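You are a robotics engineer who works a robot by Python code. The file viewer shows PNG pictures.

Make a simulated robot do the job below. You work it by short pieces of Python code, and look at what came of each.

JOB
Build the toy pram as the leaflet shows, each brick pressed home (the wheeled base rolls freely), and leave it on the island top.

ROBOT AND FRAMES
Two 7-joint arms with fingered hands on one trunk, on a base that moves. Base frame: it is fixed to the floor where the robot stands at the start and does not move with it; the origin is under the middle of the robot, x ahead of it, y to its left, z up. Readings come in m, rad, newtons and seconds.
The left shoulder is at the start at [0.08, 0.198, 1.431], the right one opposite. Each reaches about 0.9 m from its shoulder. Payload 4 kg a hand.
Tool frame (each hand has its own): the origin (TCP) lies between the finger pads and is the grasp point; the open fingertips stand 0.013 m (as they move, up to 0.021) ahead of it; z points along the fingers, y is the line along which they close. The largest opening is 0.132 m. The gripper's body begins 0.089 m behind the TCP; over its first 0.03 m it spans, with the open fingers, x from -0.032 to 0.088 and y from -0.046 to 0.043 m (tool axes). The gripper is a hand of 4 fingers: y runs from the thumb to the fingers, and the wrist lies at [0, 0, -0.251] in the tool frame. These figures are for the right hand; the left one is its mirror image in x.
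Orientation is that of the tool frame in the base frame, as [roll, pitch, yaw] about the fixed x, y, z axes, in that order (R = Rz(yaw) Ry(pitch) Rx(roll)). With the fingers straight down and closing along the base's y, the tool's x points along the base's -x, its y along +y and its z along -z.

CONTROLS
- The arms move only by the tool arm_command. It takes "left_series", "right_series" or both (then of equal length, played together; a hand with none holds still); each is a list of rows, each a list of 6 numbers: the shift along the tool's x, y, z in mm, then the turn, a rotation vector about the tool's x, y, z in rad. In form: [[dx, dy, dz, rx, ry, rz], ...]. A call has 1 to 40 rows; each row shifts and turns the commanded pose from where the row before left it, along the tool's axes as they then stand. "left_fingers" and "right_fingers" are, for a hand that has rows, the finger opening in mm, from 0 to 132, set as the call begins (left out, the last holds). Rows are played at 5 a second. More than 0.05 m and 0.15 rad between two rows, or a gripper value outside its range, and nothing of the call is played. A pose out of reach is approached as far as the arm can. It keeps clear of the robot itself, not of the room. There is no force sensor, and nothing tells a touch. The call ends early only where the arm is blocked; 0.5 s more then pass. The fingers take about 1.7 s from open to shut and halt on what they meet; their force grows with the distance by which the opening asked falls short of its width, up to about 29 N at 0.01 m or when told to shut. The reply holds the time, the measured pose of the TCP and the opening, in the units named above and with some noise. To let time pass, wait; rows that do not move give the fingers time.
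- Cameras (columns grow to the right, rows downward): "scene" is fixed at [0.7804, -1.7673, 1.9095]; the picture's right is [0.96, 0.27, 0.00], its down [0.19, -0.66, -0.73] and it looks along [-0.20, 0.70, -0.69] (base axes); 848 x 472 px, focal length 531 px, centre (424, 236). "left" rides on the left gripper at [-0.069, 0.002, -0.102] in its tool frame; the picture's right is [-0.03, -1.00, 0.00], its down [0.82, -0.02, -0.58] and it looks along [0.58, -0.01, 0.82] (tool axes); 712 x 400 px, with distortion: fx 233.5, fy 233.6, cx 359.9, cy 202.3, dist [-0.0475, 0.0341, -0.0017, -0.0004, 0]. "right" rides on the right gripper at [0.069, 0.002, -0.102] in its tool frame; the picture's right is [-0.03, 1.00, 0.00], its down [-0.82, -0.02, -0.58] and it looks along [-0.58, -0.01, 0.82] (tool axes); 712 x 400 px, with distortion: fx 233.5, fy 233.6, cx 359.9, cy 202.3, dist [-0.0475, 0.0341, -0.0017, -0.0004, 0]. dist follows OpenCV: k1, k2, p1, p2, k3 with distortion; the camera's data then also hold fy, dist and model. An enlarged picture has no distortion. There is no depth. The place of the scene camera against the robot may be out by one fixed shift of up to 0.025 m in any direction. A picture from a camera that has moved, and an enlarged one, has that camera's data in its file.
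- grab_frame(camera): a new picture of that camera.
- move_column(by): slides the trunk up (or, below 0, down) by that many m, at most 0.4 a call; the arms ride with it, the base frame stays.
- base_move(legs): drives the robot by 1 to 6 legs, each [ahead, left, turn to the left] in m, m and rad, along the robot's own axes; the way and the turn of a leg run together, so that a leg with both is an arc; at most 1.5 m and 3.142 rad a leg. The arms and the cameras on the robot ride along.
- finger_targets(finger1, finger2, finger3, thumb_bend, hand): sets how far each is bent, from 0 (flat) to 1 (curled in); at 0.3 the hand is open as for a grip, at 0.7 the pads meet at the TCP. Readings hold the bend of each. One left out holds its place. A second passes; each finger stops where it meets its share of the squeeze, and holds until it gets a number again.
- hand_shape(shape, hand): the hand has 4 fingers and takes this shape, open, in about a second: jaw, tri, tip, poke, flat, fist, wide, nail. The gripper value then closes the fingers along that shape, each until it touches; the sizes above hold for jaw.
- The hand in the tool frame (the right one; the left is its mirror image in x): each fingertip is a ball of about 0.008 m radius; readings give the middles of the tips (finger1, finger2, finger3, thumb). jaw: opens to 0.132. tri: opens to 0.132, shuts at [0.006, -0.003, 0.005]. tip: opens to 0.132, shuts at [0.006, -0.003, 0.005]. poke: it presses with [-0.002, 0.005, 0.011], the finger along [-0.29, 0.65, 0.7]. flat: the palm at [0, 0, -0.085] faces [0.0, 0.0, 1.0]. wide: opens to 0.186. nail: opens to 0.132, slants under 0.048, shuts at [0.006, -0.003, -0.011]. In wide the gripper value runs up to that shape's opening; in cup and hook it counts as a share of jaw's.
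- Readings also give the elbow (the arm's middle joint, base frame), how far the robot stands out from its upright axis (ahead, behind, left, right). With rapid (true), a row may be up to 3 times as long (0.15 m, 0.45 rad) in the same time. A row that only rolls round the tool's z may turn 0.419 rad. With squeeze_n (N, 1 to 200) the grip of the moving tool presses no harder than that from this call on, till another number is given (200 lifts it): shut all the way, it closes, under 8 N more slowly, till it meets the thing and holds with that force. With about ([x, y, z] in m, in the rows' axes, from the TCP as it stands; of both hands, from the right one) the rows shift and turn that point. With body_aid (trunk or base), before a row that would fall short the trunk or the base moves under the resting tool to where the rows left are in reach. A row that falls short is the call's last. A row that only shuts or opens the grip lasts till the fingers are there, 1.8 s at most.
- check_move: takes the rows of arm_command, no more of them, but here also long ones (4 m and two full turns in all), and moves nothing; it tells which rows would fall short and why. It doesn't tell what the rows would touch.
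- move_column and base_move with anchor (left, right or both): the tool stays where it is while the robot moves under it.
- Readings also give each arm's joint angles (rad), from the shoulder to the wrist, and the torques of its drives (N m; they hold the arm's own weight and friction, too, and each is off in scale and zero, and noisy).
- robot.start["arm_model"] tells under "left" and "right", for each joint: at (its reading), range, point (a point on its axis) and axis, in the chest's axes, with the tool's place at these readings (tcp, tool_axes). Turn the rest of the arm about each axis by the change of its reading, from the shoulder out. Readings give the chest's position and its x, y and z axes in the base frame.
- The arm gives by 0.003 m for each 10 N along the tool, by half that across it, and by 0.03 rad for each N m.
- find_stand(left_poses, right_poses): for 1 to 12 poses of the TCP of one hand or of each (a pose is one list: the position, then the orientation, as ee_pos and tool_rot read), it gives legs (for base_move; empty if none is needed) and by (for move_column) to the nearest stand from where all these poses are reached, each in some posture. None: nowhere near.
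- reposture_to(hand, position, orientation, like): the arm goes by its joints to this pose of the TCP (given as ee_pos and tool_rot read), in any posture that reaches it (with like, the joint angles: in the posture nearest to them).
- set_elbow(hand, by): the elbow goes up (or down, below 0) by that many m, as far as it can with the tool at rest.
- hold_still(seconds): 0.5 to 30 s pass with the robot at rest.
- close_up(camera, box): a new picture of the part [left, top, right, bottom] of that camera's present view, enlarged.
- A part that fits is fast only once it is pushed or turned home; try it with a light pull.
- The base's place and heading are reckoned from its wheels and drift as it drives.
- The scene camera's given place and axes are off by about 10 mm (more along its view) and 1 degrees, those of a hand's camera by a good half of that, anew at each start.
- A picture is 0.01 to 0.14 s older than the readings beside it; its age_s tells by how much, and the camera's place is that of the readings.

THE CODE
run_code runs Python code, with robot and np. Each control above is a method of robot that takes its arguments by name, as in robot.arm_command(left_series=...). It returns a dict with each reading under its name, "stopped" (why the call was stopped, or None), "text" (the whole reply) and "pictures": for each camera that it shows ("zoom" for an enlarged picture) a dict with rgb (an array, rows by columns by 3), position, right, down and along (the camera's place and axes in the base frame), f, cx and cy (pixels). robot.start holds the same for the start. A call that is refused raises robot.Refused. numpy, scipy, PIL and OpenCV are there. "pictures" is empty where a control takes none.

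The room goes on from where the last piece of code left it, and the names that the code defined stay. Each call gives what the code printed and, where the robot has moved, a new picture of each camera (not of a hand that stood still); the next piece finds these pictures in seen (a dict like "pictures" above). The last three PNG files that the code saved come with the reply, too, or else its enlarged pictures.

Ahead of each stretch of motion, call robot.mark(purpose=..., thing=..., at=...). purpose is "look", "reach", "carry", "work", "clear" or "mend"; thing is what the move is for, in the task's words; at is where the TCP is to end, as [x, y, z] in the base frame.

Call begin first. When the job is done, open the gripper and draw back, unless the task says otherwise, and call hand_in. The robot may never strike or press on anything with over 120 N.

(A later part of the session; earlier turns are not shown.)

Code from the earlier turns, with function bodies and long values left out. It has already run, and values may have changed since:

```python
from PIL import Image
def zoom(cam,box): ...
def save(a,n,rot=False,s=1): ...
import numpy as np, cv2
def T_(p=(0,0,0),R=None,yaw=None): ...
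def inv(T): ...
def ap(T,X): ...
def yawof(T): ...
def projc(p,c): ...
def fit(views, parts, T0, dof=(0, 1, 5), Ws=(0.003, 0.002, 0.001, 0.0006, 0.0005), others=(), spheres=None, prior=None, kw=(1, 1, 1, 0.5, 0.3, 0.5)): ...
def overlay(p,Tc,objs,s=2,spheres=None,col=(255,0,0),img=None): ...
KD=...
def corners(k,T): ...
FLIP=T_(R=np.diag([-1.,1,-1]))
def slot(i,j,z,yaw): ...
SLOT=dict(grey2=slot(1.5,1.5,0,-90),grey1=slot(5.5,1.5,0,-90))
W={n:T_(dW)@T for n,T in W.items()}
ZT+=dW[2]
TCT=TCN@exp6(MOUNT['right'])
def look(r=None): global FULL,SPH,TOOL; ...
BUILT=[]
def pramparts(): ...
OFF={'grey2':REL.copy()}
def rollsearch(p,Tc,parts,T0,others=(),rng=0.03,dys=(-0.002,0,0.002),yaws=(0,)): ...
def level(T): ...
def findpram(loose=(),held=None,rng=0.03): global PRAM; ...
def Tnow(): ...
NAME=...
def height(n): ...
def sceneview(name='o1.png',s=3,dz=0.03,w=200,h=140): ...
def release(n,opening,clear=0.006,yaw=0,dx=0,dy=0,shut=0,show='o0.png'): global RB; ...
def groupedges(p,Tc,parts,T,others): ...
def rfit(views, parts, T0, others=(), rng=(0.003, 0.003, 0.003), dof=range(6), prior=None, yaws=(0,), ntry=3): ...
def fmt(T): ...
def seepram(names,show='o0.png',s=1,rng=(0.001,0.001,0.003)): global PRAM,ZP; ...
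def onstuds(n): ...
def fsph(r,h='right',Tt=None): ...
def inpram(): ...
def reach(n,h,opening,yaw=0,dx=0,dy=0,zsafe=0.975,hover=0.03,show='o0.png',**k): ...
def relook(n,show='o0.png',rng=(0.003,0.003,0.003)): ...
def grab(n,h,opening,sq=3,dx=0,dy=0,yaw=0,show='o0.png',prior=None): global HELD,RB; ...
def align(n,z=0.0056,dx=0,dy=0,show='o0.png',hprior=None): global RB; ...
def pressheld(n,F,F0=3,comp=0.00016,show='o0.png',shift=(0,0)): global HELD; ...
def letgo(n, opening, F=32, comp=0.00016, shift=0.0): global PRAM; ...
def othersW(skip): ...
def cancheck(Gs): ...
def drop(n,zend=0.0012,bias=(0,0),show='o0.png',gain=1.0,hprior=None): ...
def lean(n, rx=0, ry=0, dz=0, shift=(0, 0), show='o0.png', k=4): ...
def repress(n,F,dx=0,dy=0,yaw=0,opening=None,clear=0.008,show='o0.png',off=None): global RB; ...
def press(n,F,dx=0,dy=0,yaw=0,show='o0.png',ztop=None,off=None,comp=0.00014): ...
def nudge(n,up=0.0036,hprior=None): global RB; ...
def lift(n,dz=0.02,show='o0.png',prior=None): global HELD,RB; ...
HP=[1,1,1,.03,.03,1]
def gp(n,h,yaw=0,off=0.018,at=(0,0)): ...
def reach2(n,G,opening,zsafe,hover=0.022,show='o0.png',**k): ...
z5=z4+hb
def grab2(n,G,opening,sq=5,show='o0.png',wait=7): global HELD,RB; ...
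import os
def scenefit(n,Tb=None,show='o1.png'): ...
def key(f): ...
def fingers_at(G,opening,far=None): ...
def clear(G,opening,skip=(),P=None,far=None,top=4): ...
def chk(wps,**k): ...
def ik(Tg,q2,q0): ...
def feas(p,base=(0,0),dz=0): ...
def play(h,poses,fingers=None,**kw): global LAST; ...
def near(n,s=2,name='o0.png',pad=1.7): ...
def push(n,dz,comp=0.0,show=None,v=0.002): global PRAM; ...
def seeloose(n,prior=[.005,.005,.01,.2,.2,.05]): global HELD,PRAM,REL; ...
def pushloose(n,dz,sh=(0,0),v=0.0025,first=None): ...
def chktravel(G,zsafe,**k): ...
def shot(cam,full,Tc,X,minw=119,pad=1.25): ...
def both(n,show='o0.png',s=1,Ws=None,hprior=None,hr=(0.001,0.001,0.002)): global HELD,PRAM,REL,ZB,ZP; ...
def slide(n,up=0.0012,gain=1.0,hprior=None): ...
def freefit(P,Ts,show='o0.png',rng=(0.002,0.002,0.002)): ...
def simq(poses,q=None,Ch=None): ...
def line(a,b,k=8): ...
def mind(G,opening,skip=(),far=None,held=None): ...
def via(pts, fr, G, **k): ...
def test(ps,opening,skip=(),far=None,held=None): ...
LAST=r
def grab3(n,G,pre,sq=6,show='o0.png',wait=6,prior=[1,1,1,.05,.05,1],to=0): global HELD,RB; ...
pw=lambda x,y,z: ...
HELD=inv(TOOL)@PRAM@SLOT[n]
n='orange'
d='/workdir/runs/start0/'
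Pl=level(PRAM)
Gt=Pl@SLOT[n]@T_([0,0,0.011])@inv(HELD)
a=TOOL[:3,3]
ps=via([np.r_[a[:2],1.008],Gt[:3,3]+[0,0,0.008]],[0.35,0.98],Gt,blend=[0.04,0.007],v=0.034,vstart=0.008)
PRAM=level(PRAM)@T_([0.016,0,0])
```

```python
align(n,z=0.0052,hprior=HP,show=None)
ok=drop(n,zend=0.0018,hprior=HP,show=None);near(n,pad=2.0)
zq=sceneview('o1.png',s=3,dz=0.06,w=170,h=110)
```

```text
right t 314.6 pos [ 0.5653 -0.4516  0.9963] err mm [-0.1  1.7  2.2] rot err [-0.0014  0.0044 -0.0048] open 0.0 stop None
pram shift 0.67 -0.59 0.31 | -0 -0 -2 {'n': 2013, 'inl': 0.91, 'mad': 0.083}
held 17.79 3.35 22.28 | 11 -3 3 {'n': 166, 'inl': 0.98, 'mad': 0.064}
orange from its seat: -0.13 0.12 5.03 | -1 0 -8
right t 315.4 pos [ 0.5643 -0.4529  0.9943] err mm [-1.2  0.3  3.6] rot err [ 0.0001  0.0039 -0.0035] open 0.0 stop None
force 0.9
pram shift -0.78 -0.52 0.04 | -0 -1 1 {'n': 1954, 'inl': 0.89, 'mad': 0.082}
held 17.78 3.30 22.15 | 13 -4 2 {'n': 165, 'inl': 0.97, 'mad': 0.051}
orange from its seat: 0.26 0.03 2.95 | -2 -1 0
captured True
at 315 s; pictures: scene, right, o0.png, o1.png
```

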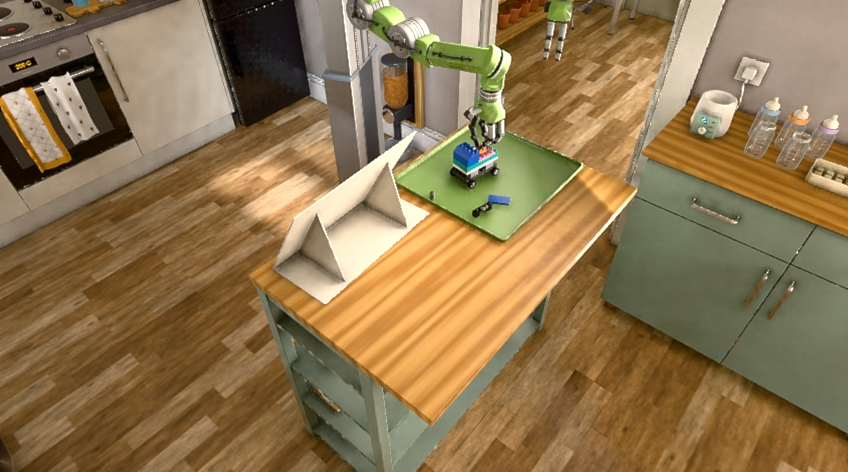

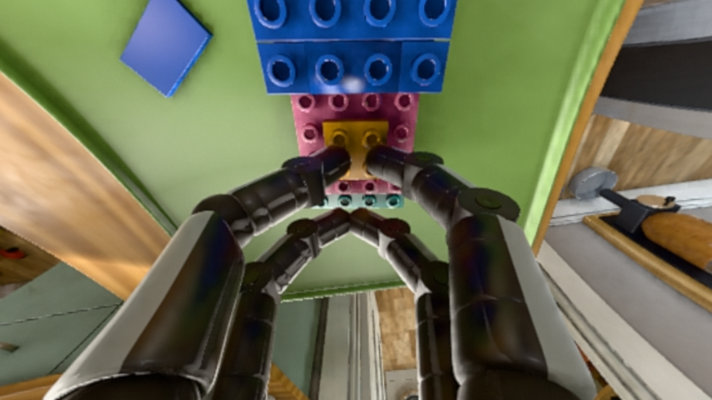

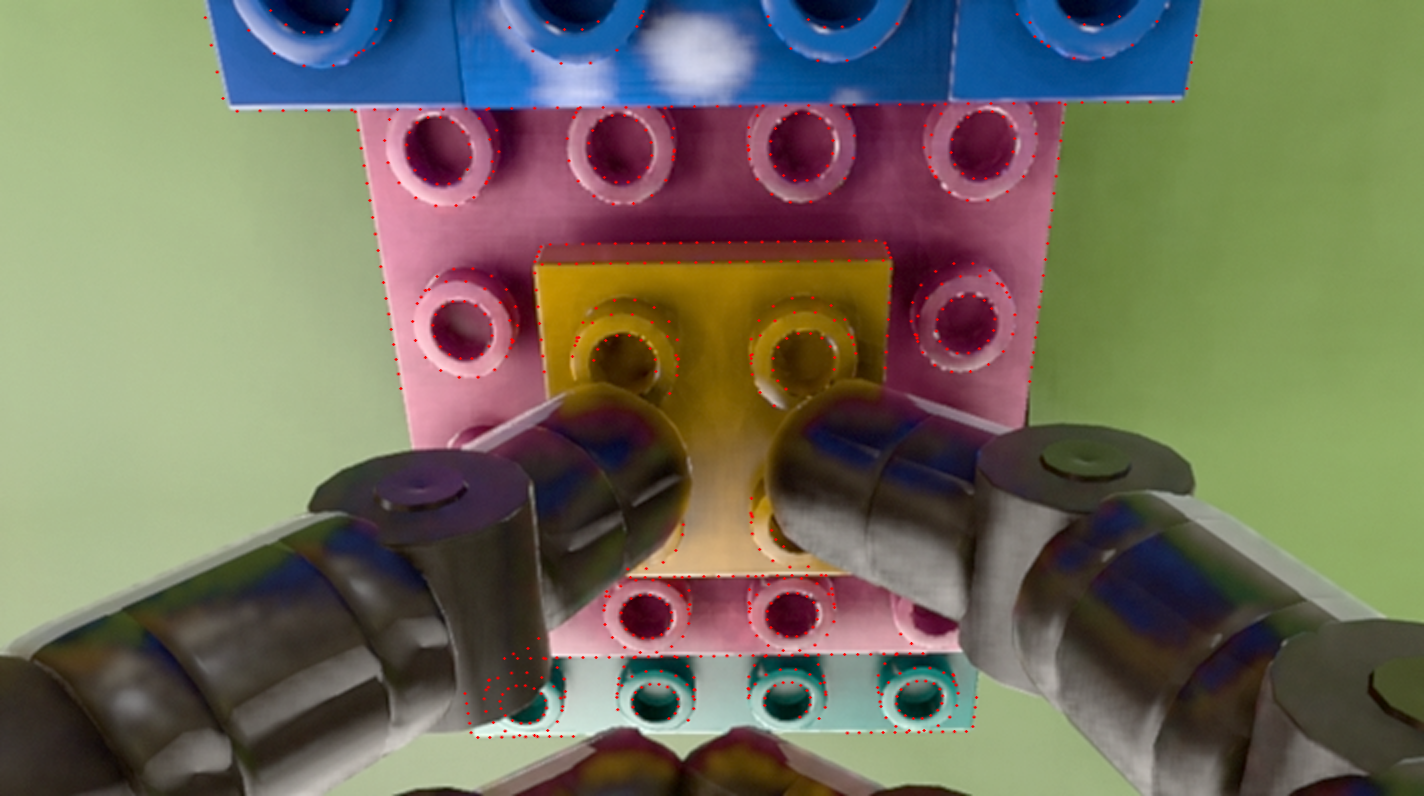

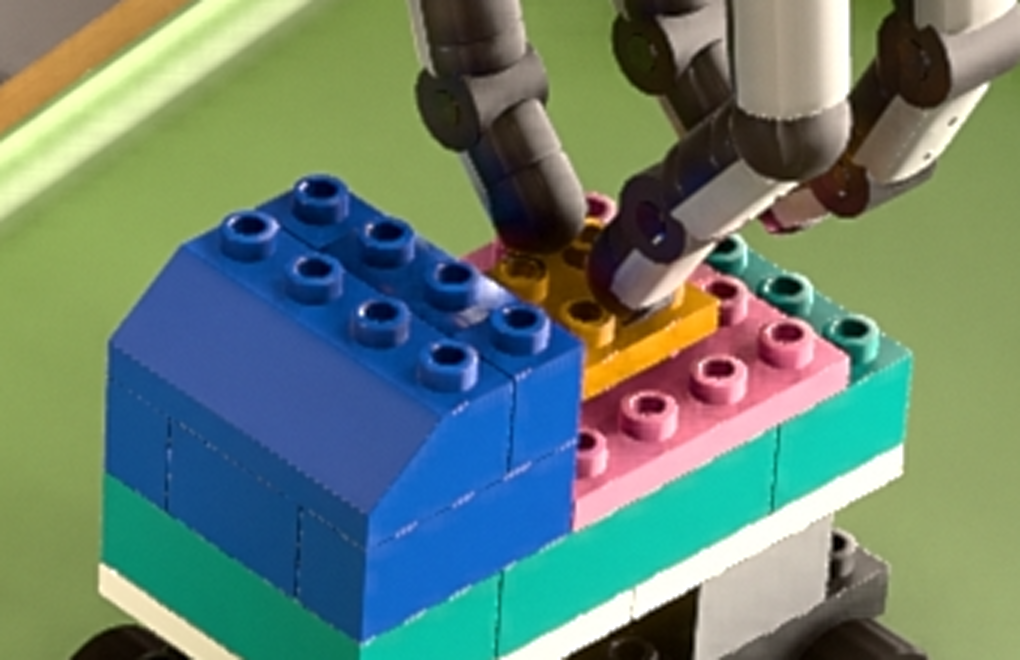

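```python
def findpram(loose=(),held=None,rng=0.03):
    global PRAM
    Tc=TOOL@TCT;parts=pramparts()+[(KD[n],SLOT[n]@OFF.get(n,np.eye(4))) for n in loose if n not in BUILT];P0=level(PRAM);rng=min(rng,0.01)
    X=np.concatenate([corners(k,P0@T_([d,0,0])@T) for k,T in parts[-9:] for d in(-rng/2,rng/2)])
    p=shot('right',FULL,Tc,X,pad=1.05)
    PRAM=rollsearch(p,Tc,parts,P0,others=[(KD[held],TOOL@HELD)] if held else [],rng=0.005)
pressheld(n,21,F0=2,comp=0.0,shift=(0,0.0012),show=None)
HELD=inv(TOOL)@PRAM@SLOT[n];near(n,pad=2.0)
zq=sceneview('o1.png',s=3,dz=0.06,w=170,h=110)
```

```text
right t 316.3 pos [ 0.5653 -0.4519  0.9902] err mm [ 0.8  0.6 13.1] rot err [-0.0121  0.0001 -0.0024] open 0.0 stop None
force 15.7 tips [[17.9, 16.0, 6.2], [-17.3, 6.2, 4.1], [-18.7, -5.5, 4.2], [18.2, -5.3, 4.9]]
roll search: dx 1 dy 0 mm, score 0.327; next best 0.049 at -10
pram shift 0.18 0.67 -0.13 | -0 -1 2 {'n': 1032, 'inl': 0.93, 'mad': 0.091}
orange from its seat: 0.19 0.05 -0.40 | -2 -3 -1 {'n': 135, 'inl': 0.99, 'mad': 0.059}
tips middle over the pram [34.1 -1.1 66.5]
at 316 s; pictures: scene, right, o0.png, o1.png
```

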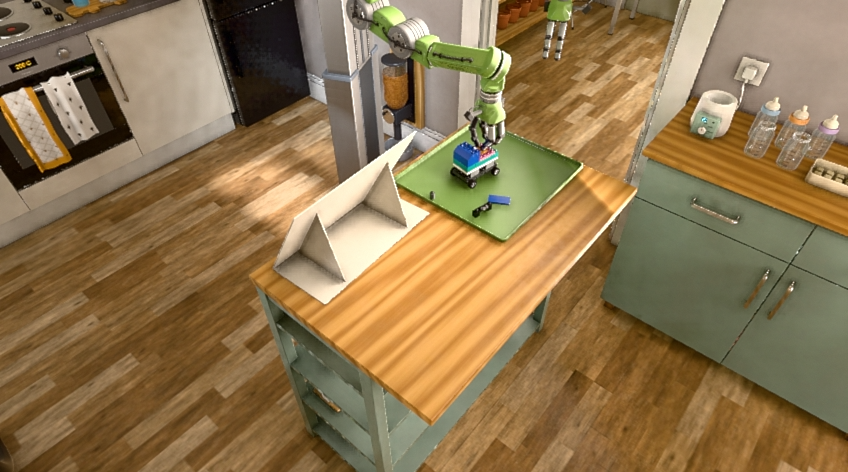

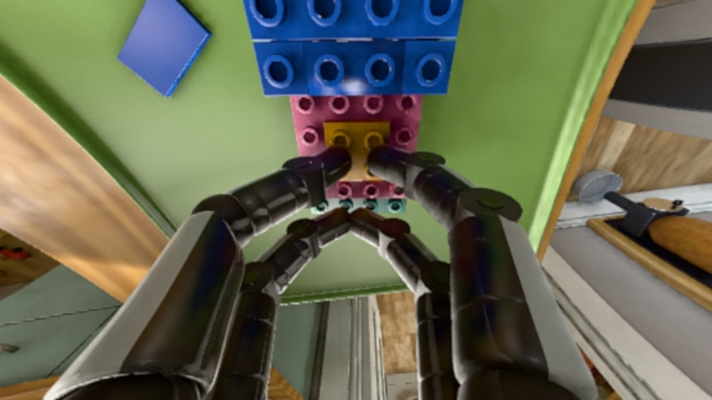

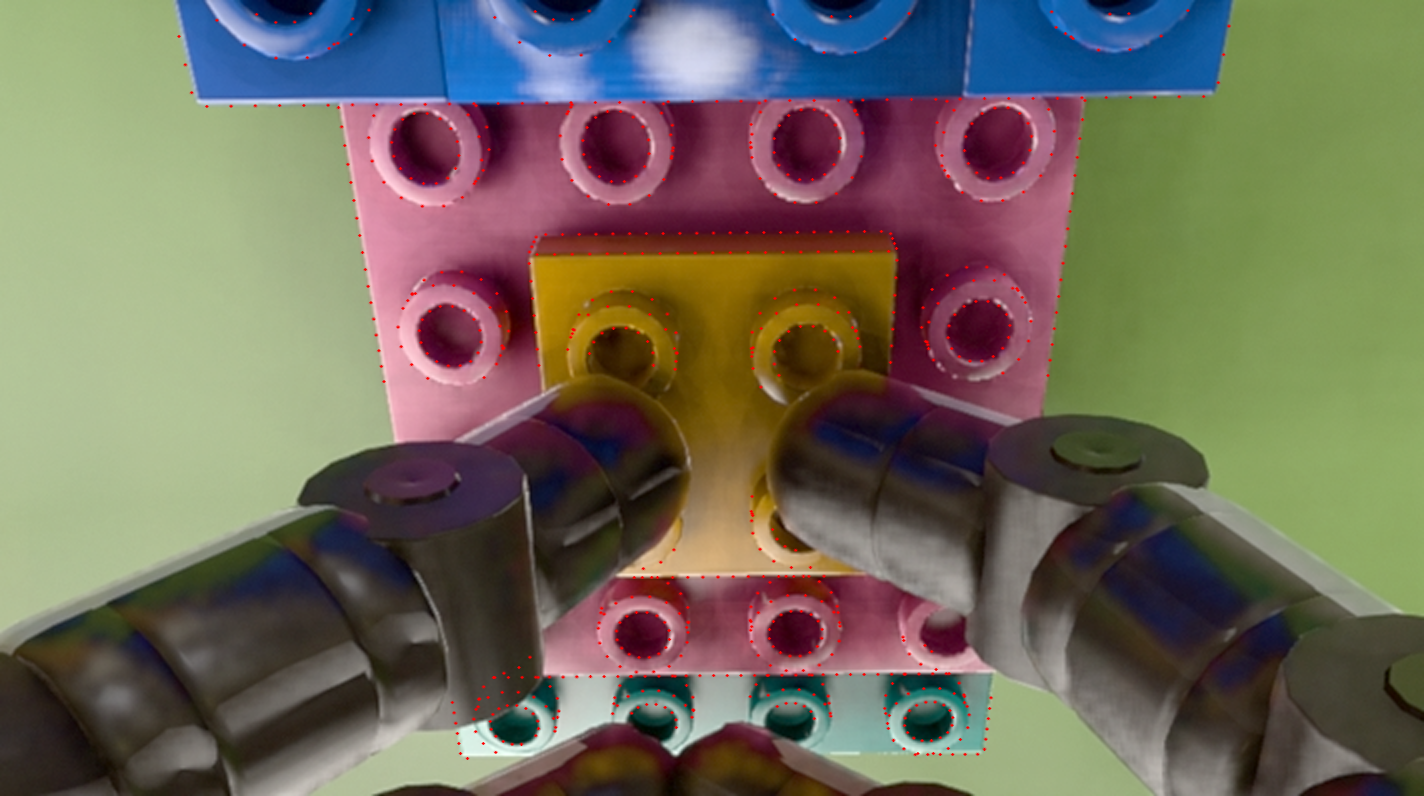

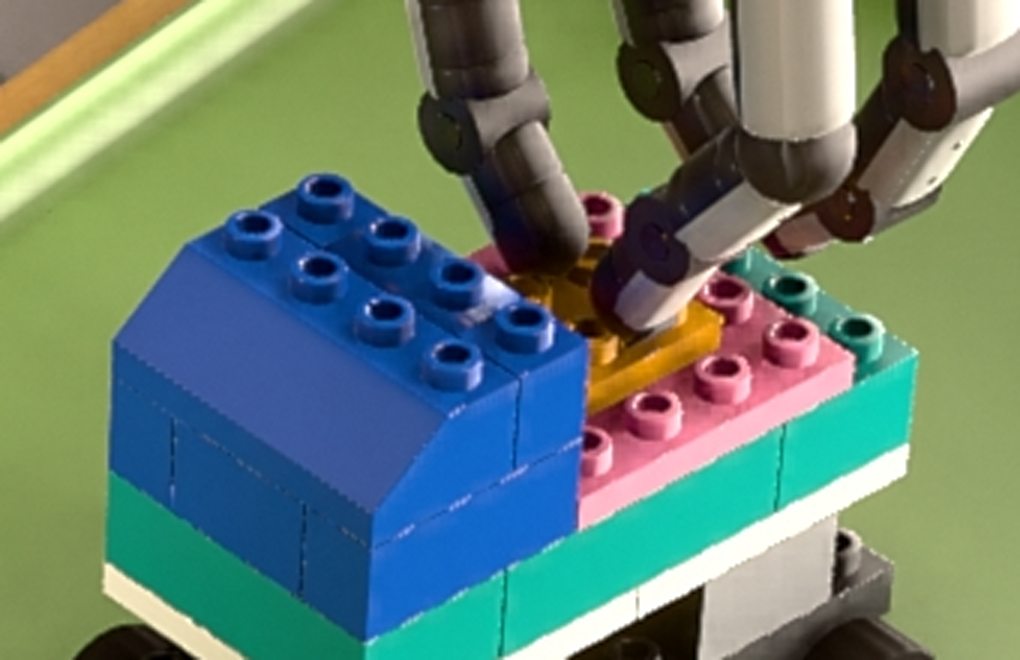

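```python
Tc=TOOL@TCT
X=ap(PRAM,[[-0.032,y,z5] for y in(-0.012,0.012)]);p=shot('right',FULL,Tc,X,minw=119);save(overlay(p,Tc,[(k,PRAM@T) for k,T in pramparts()],s=2),'o0.png')
uv=projc(p,ap(inv(Tc),ap(PRAM,[[-0.032,0,z5],[-0.031,0,z5]])));print('px per mm',np.linalg.norm(uv[1]-uv[0]),uv[0], fmt(inv(PRAM)@Tc))
a=p['rgb'].astype(float);u,v=uv[0].astype(int);print(a[v-10:v+11,u-15:u+15].mean(1).round(0).tolist())
for m in('slope','barch'):
    z=shot('right',FULL,Tc,corners(KD[m],PRAM@SLOT[m]),pad=1.1)
    T,info=rfit([(z,Tc)],[(KD[m],np.eye(4))],PRAM@SLOT[m],others=[(KD[q],PRAM@SLOT[q]) for q in('slope','barch') if q!=m],rng=(0,0,0),prior=[1,1,1,.05,.05,1]);print(m,fmt(inv(PRAM@SLOT[m]@T_([0,0,0.021]))@T@T_([0,0,0.021])),info)
```

```text
px per mm 23.061466127325822 [355.9920047  197.42354849] -30.81 1.56 170.55 | 1889 1872 579
[[176.0, 196.0, 255.0], [196.0, 211.0, 255.0], [209.0, 223.0, 255.0], [184.0, 197.0, 244.0], [115.0, 131.0, 181.0], [81.0, 96.0, 145.0], [105.0, 117.0, 160.0], [130.0, 139.0, 174.0], [147.0, 152.0, 178.0], [147.0, 148.0, 166.0], [108.0, 106.0, 113.0], [68.0, 63.0, 62.0], [56.0, 50.0, 43.0], [55.0, 50.0, 49.0], [52.0, 55.0, 72.0], [47.0, 67.0, 110.0], [40.0, 75.0, 141.0], [34.0, 78.0, 155.0], [31.0, 77.0, 156.0], [32.0, 76.0, 155.0], [32.0, 76.0, 155.0]]
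slope 0.04 -0.09 -0.37 | 11 2 3 {'n': 213, 'inl': 0.94, 'mad': 0.091}
barch -0.10 0.05 -0.30 | -5 1 1 {'n': 294, 'inl': 0.98, 'mad': 0.071}
at 316 s; pictures: o0.png
```

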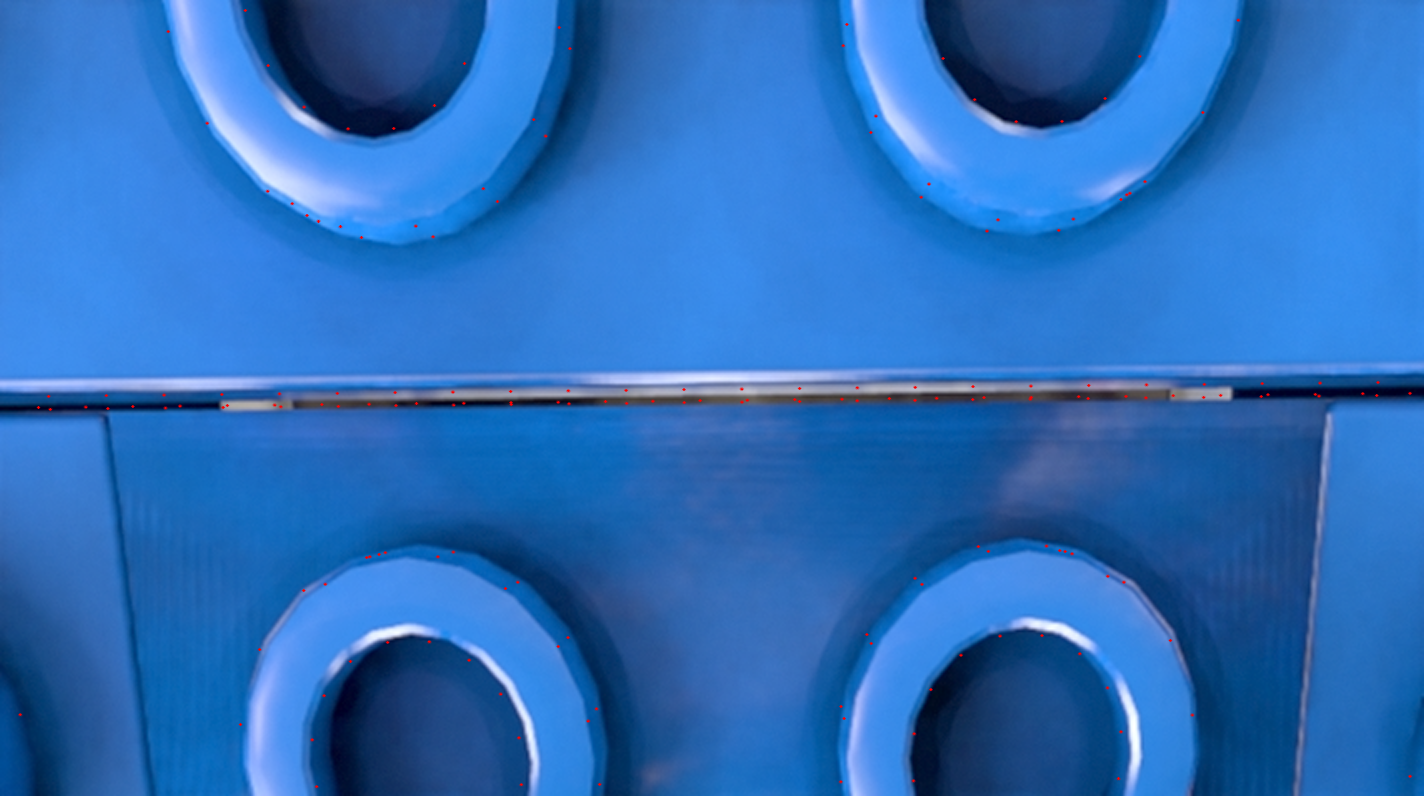

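```python
letgo(n,21,F=16,comp=0.0)
look();OFF[n]=np.eye(4);findpram();seepram([n],None);near(n,pad=2.0)
n='tile';W[n][2,3]=ZT;SLOT[n]=slot(1.5,1.5,z5,-90)
G=gp(n,0.0122,yaw=0,off=0.0);print(G[:3,3],np.degrees(yawof(G@FLIP)));clear(G,21,[n])
a=TOOL[:3,3];Gh=T_([0,0,0.024])@G;Pl=level(PRAM);print(ap(inv(Pl),G[:3,3]))
ps=via([a+[0,0,0.018],pw(30,-70,1.004),Gh[:3,3]+[0,0,0.02]],[0.0,0.45,1.0],Gh,blend=[0.012,0.03,0.016],vstart=0.008,v=0.04)
ok=test(ps,21,[n])
```

```text
right t 317.3 pos [ 0.5638 -0.453   0.9899] err mm [-0.7 -0.5  2.7] rot err [-0.0013  0.0036 -0.0005] open 0.0 stop None
right t 318.2 pos [ 0.5637 -0.4526  0.9897] err mm [-0.8 -0.1  2.5] rot err [-0.0024  0.002  -0.0025] open 0.0226 stop None
roll search: dx -1 dy 0 mm, score 0.334; next best 0.063 at 9
pram shift -0.19 -0.04 -0.34 | -2 -1 1 {'n': 1146, 'inl': 0.94, 'mad': 0.085}
orange from its seat: 0.17 0.07 -0.32 | -1 1 -2 {'n': 227, 'inl': 0.94, 'mad': 0.072}
tips middle over the pram [34.  -3.1 66.8]
[ 0.64065891 -0.57910731  0.90297959] 4.795889993938649
clearance [(-4.7, 'karch'), (24.8, 'slope'), (29.8, 'b13b'), (33.2, 'base')] | wrist u v z 0.82 -0.271 1.154
[-0.02805272 -0.13763919 -0.0147533 ]
[(10, 'orange'), (13, 'orange'), (12, 'orange'), (16, 'pink'), (18, 'pink'), (21, 'pink'), (26, 'pink'), (37, 'pink'), (23, 'karch'), (12, 'karch')]
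10 rows: every row is in reach
at 318 s; pictures: scene, right, o0.png
```

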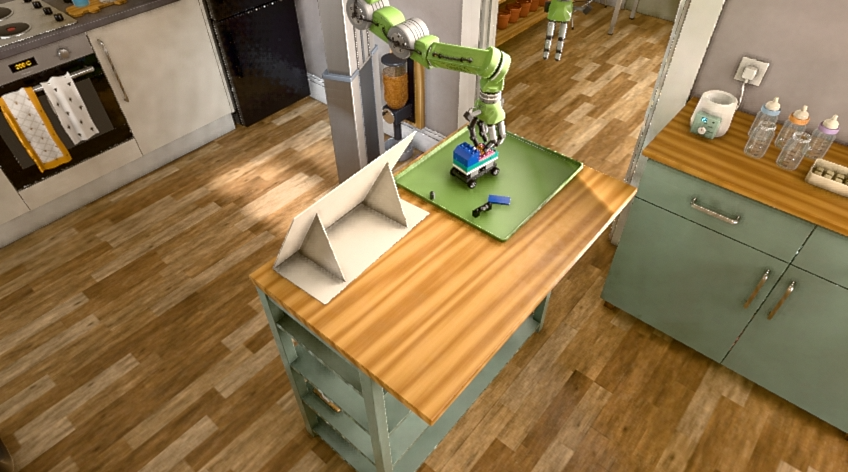

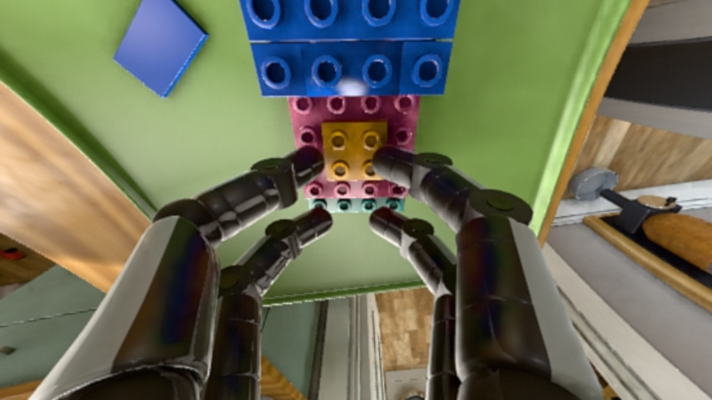

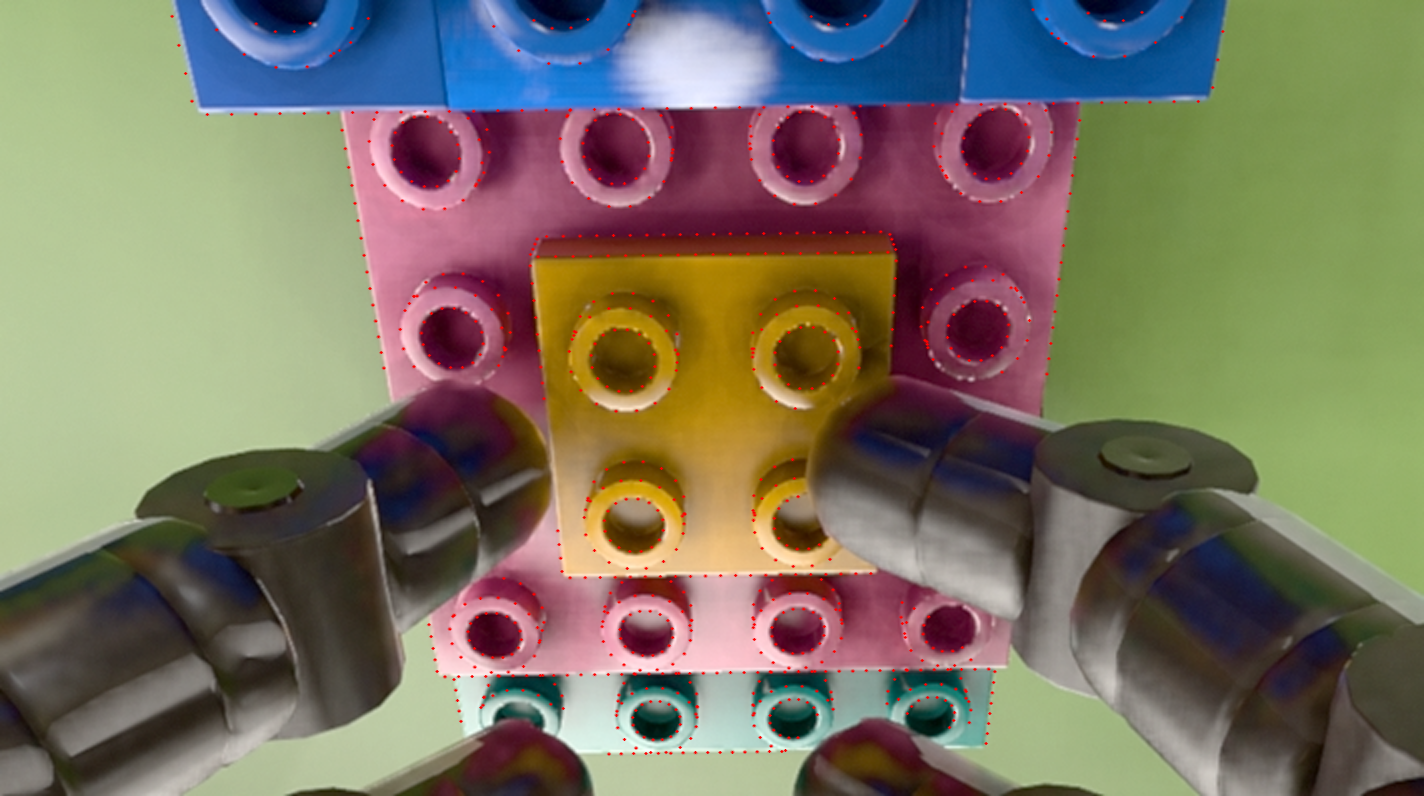

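```python
print((ap(inv(W['tile']),corners('arch',W['karch']))*1000).round(1))
for dx in(0,0.004,0.006,0.008,0.010):
    clear(gp(n,0.013,yaw=0,off=dx),21,[n])
zc=zoom('scene',[440,160,582,239]);save(zc,'o1.png',s=1.5)
```

```text
[[-57.4 -90.1   0. ]
 [-57.4 -90.1  23.2]
 [-69.5 -80.    0. ]
 [-69.5 -80.   23.2]
 [-16.6 -41.2   0. ]
 [-16.6 -41.2  23.2]
 [-28.6 -31.2   0. ]
 [-28.6 -31.2  23.2]]
clearance [(-4.1, 'karch'), (24.8, 'slope'), (30.1, 'b13b'), (33.4, 'base')] | wrist u v z 0.82 -0.271 1.155
clearance [(-2.3, 'karch'), (27.9, 'slope'), (32.9, 'b13b'), (36.4, 'base')] | wrist u v z 0.823 -0.269 1.155
clearance [(-1.3, 'karch'), (29.5, 'slope'), (34.3, 'b13b'), (37.3, 'barch')] | wrist u v z 0.825 -0.268 1.155
clearance [(-0.2, 'karch'), (31.0, 'slope'), (35.7, 'b13b'), (38.0, 'barch')] | wrist u v z 0.827 -0.267 1.155
clearance [(1.0, 'karch'), (32.6, 'slope'), (37.1, 'b13b'), (38.8, 'barch')] | wrist u v z 0.829 -0.267 1.155
at 318 s; pictures: o1.png
```

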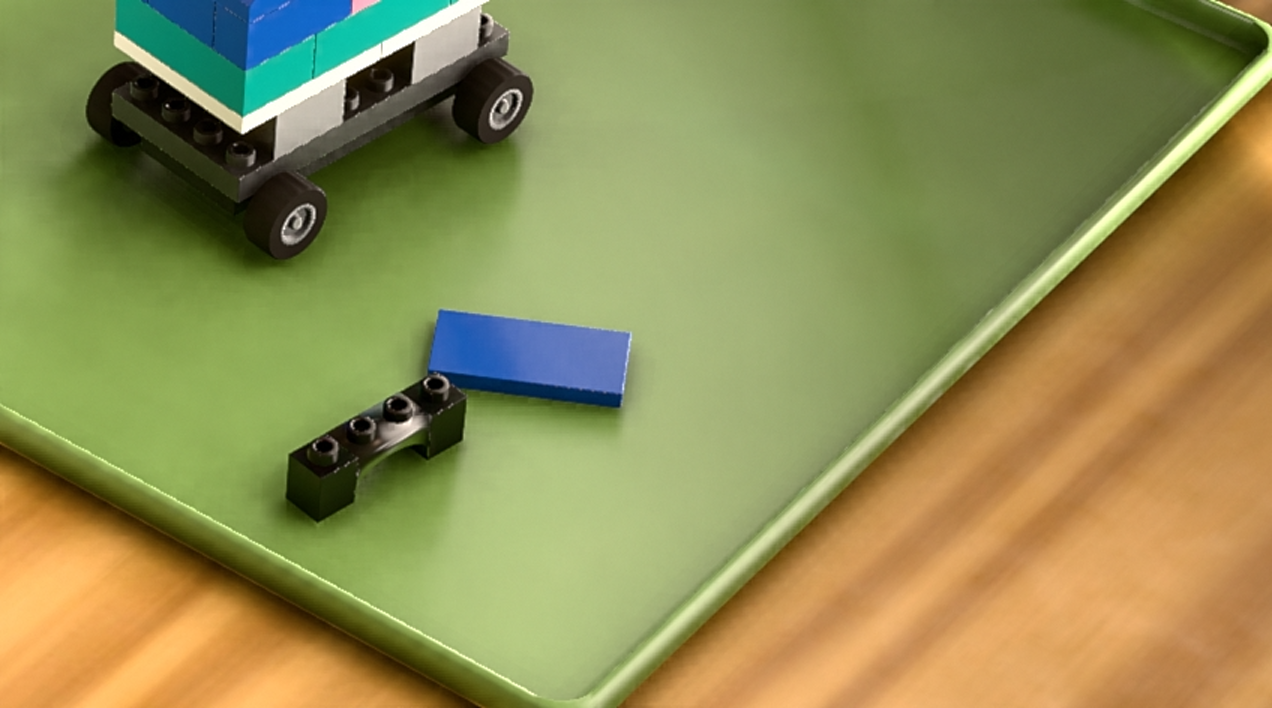

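```python
G=gp(n,0.0122,yaw=0,off=0.006);Gh=T_([0,0,0.024])@G
ps=via([a_+0 for a_ in(TOOL[:3,3]+[0,0,0.018],pw(30,-70,1.004),Gh[:3,3]+[0,0,0.02])],[0.0,0.45,1.0],Gh,blend=[0.012,0.03,0.016],vstart=0.008,v=0.04)
if test(ps,21,[n]):
    robot.mark(purpose='reach',thing=NAME[n],at=G[:3,3].tolist())
    r=play('right',ps);print(r['right_joint angles'],r['chest position'])
    look();T=relook(n,rng=(0.004,0.004,0.003));print(T[2,3]-ZT)
```

```text
[(10, 'orange'), (13, 'orange'), (12, 'orange'), (16, 'pink'), (19, 'pink'), (22, 'pink'), (28, 'pink'), (41, 'pink'), (25, 'karch'), (15, 'karch')]
10 rows: every row is in reach

right t 320.7 pos [ 0.6474 -0.5784  0.9289] err mm [0.1 0.6 3.7] rot err [-0.0002  0.004  -0.0041] open 0.0221 stop None
[0.571, 0.604, 0.482, 0.387, 2.585, 1.778, 0.368] [0.0985, -0.0789, 1.4331]
tile shift -1.96 -0.16 0.94 | 0 0 2 {'n': 134, 'inl': 0.81, 'mad': 0.065} in tool [ 9.  -0.3 41.6]
0.0009369346382412935
at 321 s; pictures: scene, right, o0.png
```

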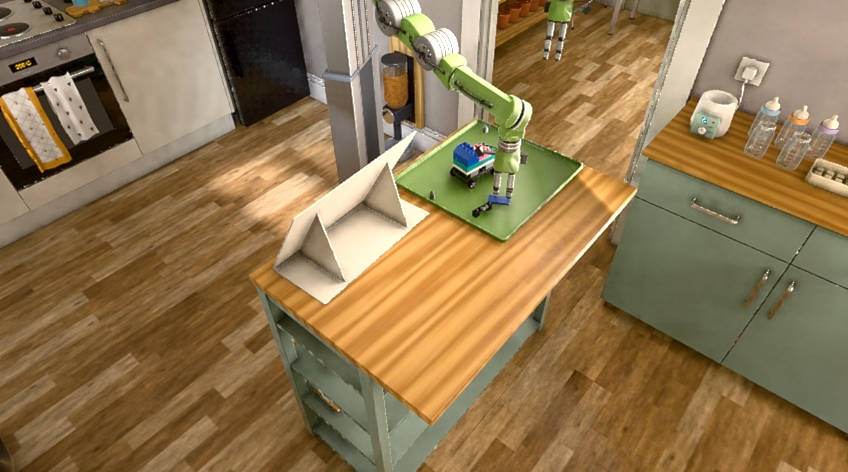

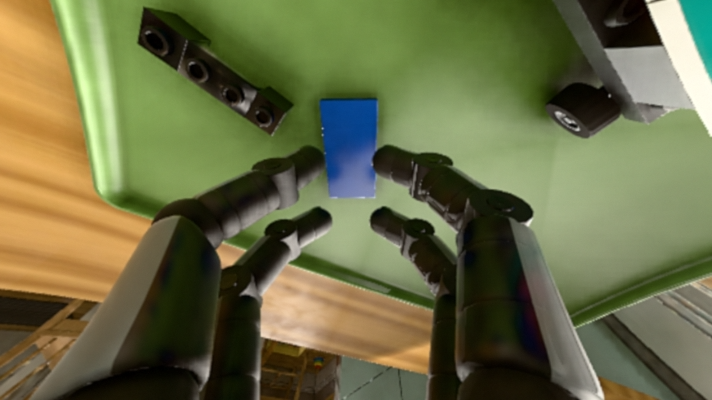

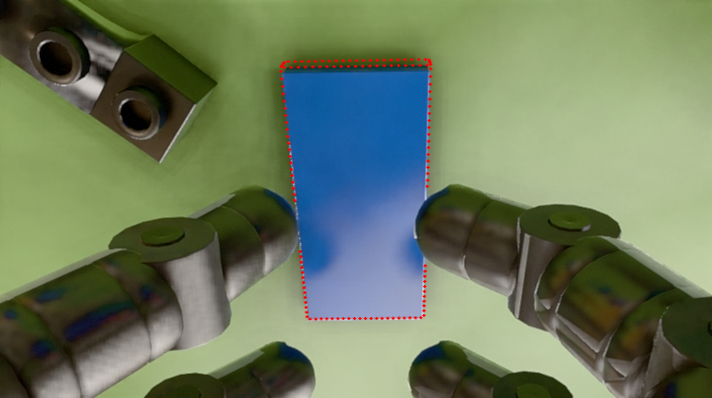

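```python
Tc=TOOL@TCT;p=shot('right',FULL,Tc,corners('tile',W[n]),pad=1.15)
res=[]
for dx in(0,0.0005,0.001,0.0015):
    T0=W[n]@T_([dx,0,0]);T0[2,3]=ZT-0.0003
    T,info=fit([(p,Tc)],[('tile',np.eye(4))],T0,dof=(0,1,2,5),Ws=(0.0005,0.0004,0.0004),spheres=SPH);res.append((info['inl'],dx,T));print(dx,fmt(inv(W[n])@T),info,round((T[2,3]-ZT)*1000,2))
T=max(res,key=lambda r:r[0])[2];W[n]=T
save(overlay(p,Tc,[('tile',T)],spheres=SPH,s=2),'o0.png');print((inv(TOOL)@T)[:3,3]*1000,np.array(LAST['right_fingertips'])*1000)
```

```text
0 0.00 -0.02 0.09 | 0 0 -1 {'n': 133, 'inl': 0.86, 'mad': 0.039} 1.03
0.0005 -0.00 -0.02 0.10 | 0 0 -1 {'n': 133, 'inl': 0.86, 'mad': 0.037} 1.04
0.001 0.65 -0.04 -0.70 | 0 0 -1 {'n': 133, 'inl': 0.83, 'mad': 0.058} 0.24
0.0015 1.29 -0.05 -0.79 | 0 0 -0 {'n': 133, 'inl': 0.99, 'mad': 0.039} 0.14
[ 7.65504618 -0.38368254 42.34786789] [[ 18.3  19.    5. ]
 [-18.1  17.9   4.8]
 [-17.9 -18.3   5.3]
 [ 17.8 -18.9   5. ]]
at 321 s; pictures: o0.png
```

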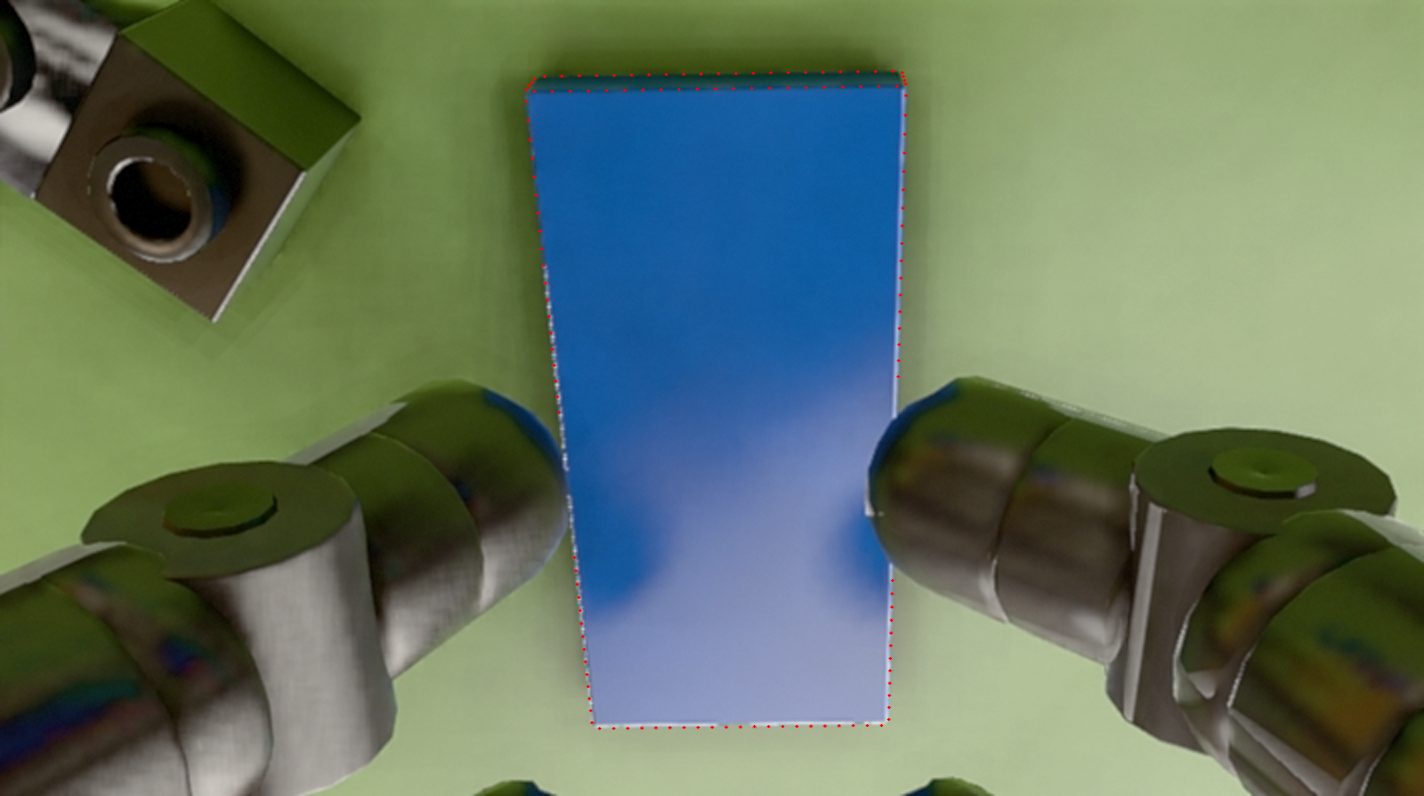

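```python
_rfit0=rfit
def rfit(views,parts,T0,others=(),rng=(0.003,0.003,0.003),dof=range(6),prior=None,yaws=(0,),ntry=3):
    T,info=_rfit0(views,parts,T0,others=others,rng=rng,dof=dof,prior=prior,yaws=yaws,ntry=ntry)
    if len(parts)==1 and parts[0][0]=='tile':
        res=[(info.get('inl',0),-info.get('mad',9),T,info)]
        for B in(T,T0):
            for dx in(-0.0014,-0.0007,0,0.0007,0.0014):
                T2,i2=fit(views,parts,B@T_([dx,0,0]),dof=dof,Ws=(0.0005,0.0004,0.0004),others=others,spheres=SPH,prior=prior);res.append((i2.get('inl',0),-i2.get('mad',9),T2,i2))
        _,_,T,info=max(res,key=lambda r:r[:2])
    return T,info
grab3(n,gp(n,0.0120,yaw=0,off=0.006,at=(0,0.0008)),None,sq=8,show='o0.png',wait=4,to=6,prior=[1,1,1,.02,.02,1])
zc=zoom('scene',[430,150,572,229]);save(zc['rgb'][100:420,260:640],'o1.png',s=3)
```

```text
right t 321.7 pos [ 0.6458 -0.5781  0.9035] err mm [0.3 0.6 3.6] rot err [-0.0002  0.0031  0.001 ] open 0.0222 stop None
tips [[18.3, 19.0, 5.0], [-18.1, 17.9, 4.8], [-17.9, -18.3, 5.3], [17.8, -18.9, 5.0]]
right t 322.7 pos [ 0.6459 -0.5767  0.9046] err mm [0.4 2.  4.7] rot err [-0.0011 -0.     -0.001 ] open 0.0163 stop None
force 3.5 tips [[18.2, 17.2, 5.1], [-17.6, 17.0, 4.8], [-17.8, -16.7, 3.9], [18.0, -13.6, 4.5]]
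held 5.89 -0.51 18.92 | -1 -6 1 {'n': 98, 'inl': 0.98, 'mad': 0.05}
at 323 s; pictures: scene, right, o0.png, o1.png
```

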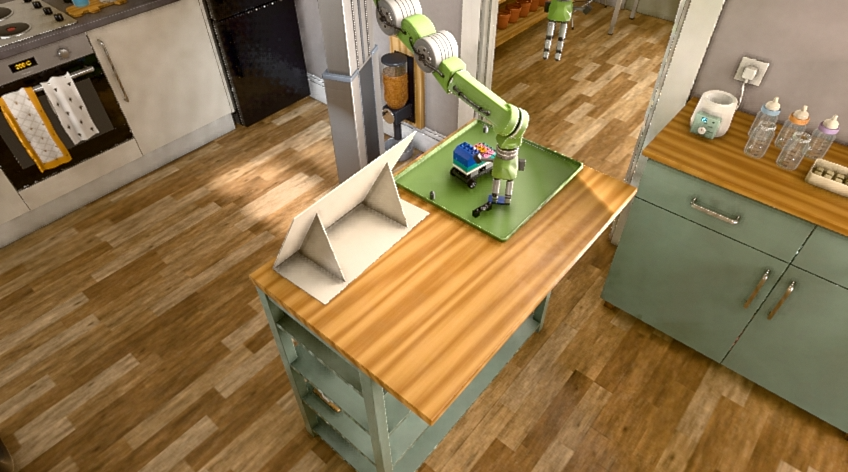

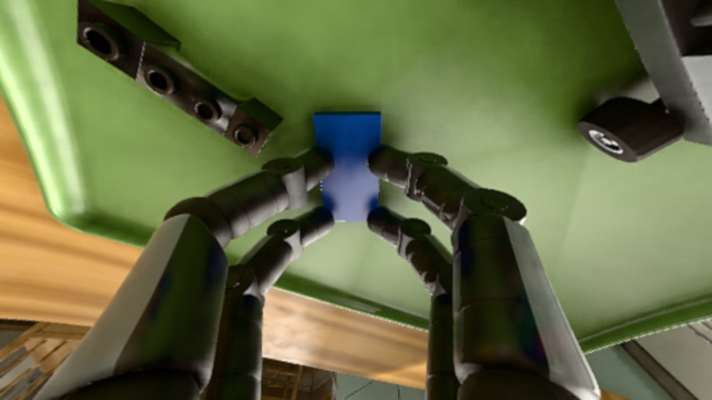

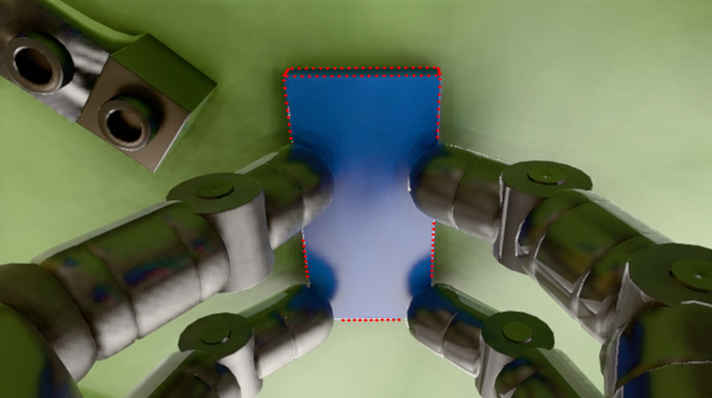

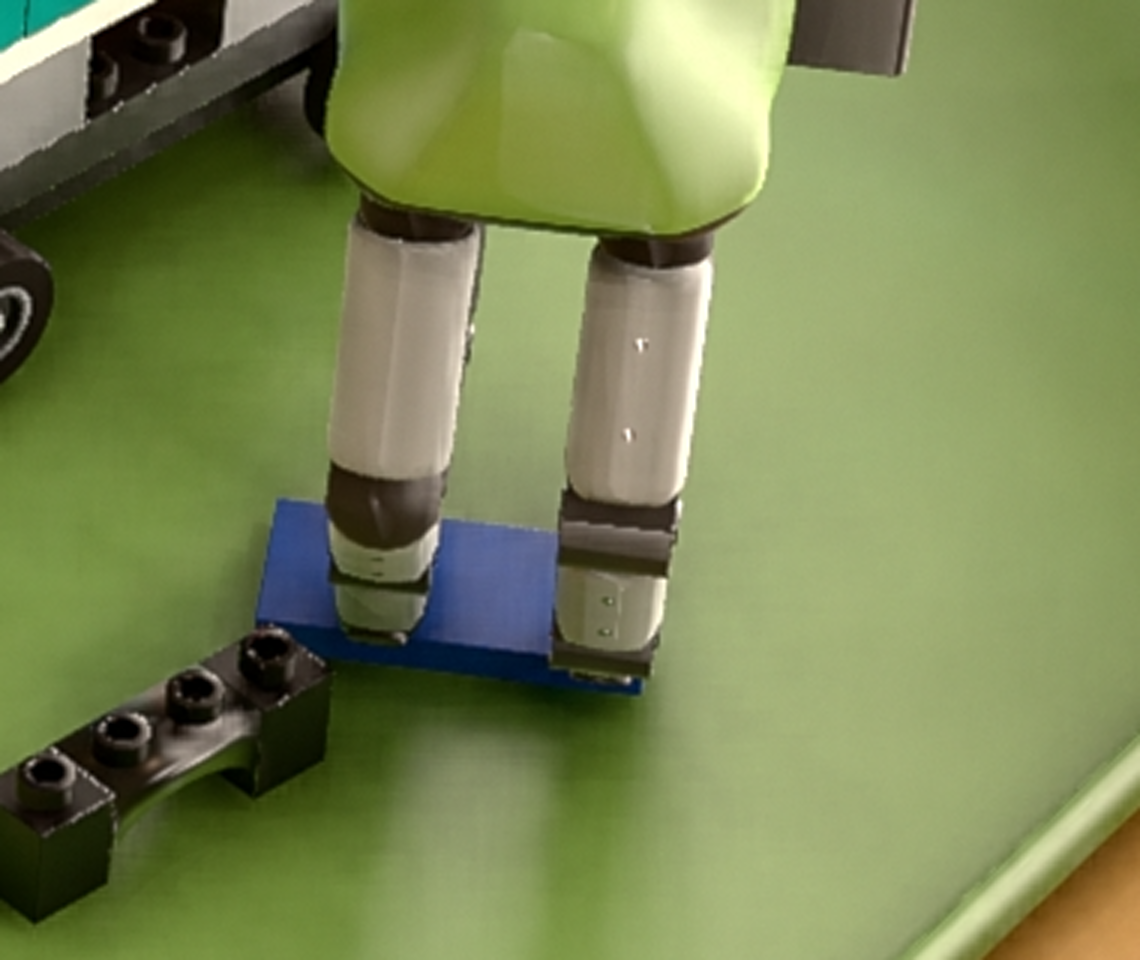

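```python
ok=lift(n,0.014,prior=[1,1,1,.05,.05,1])
zc=zoom('scene',[430,150,572,229]);save(zc['rgb'][60:380,260:640],'o1.png',s=3)
```

```text
right t 323.5 pos [ 0.6442 -0.5779  0.9172] err mm [-1.3  0.8  3.3] rot err [-0.0012  0.001  -0.001 ] open 0.0163 stop None
tips [[18.2, 17.2, 5.1], [-18.3, 17.1, 6.2], [-17.8, -16.7, 3.9], [18.0, -13.6, 4.5]]
held True scores 0.68 / on the tray 0.41
held 5.75 -0.41 19.91 | -5 -0 -1 {'n': 99, 'inl': 1.0, 'mad': 0.039}
at 324 s; pictures: scene, right, o0.png, o1.png
```

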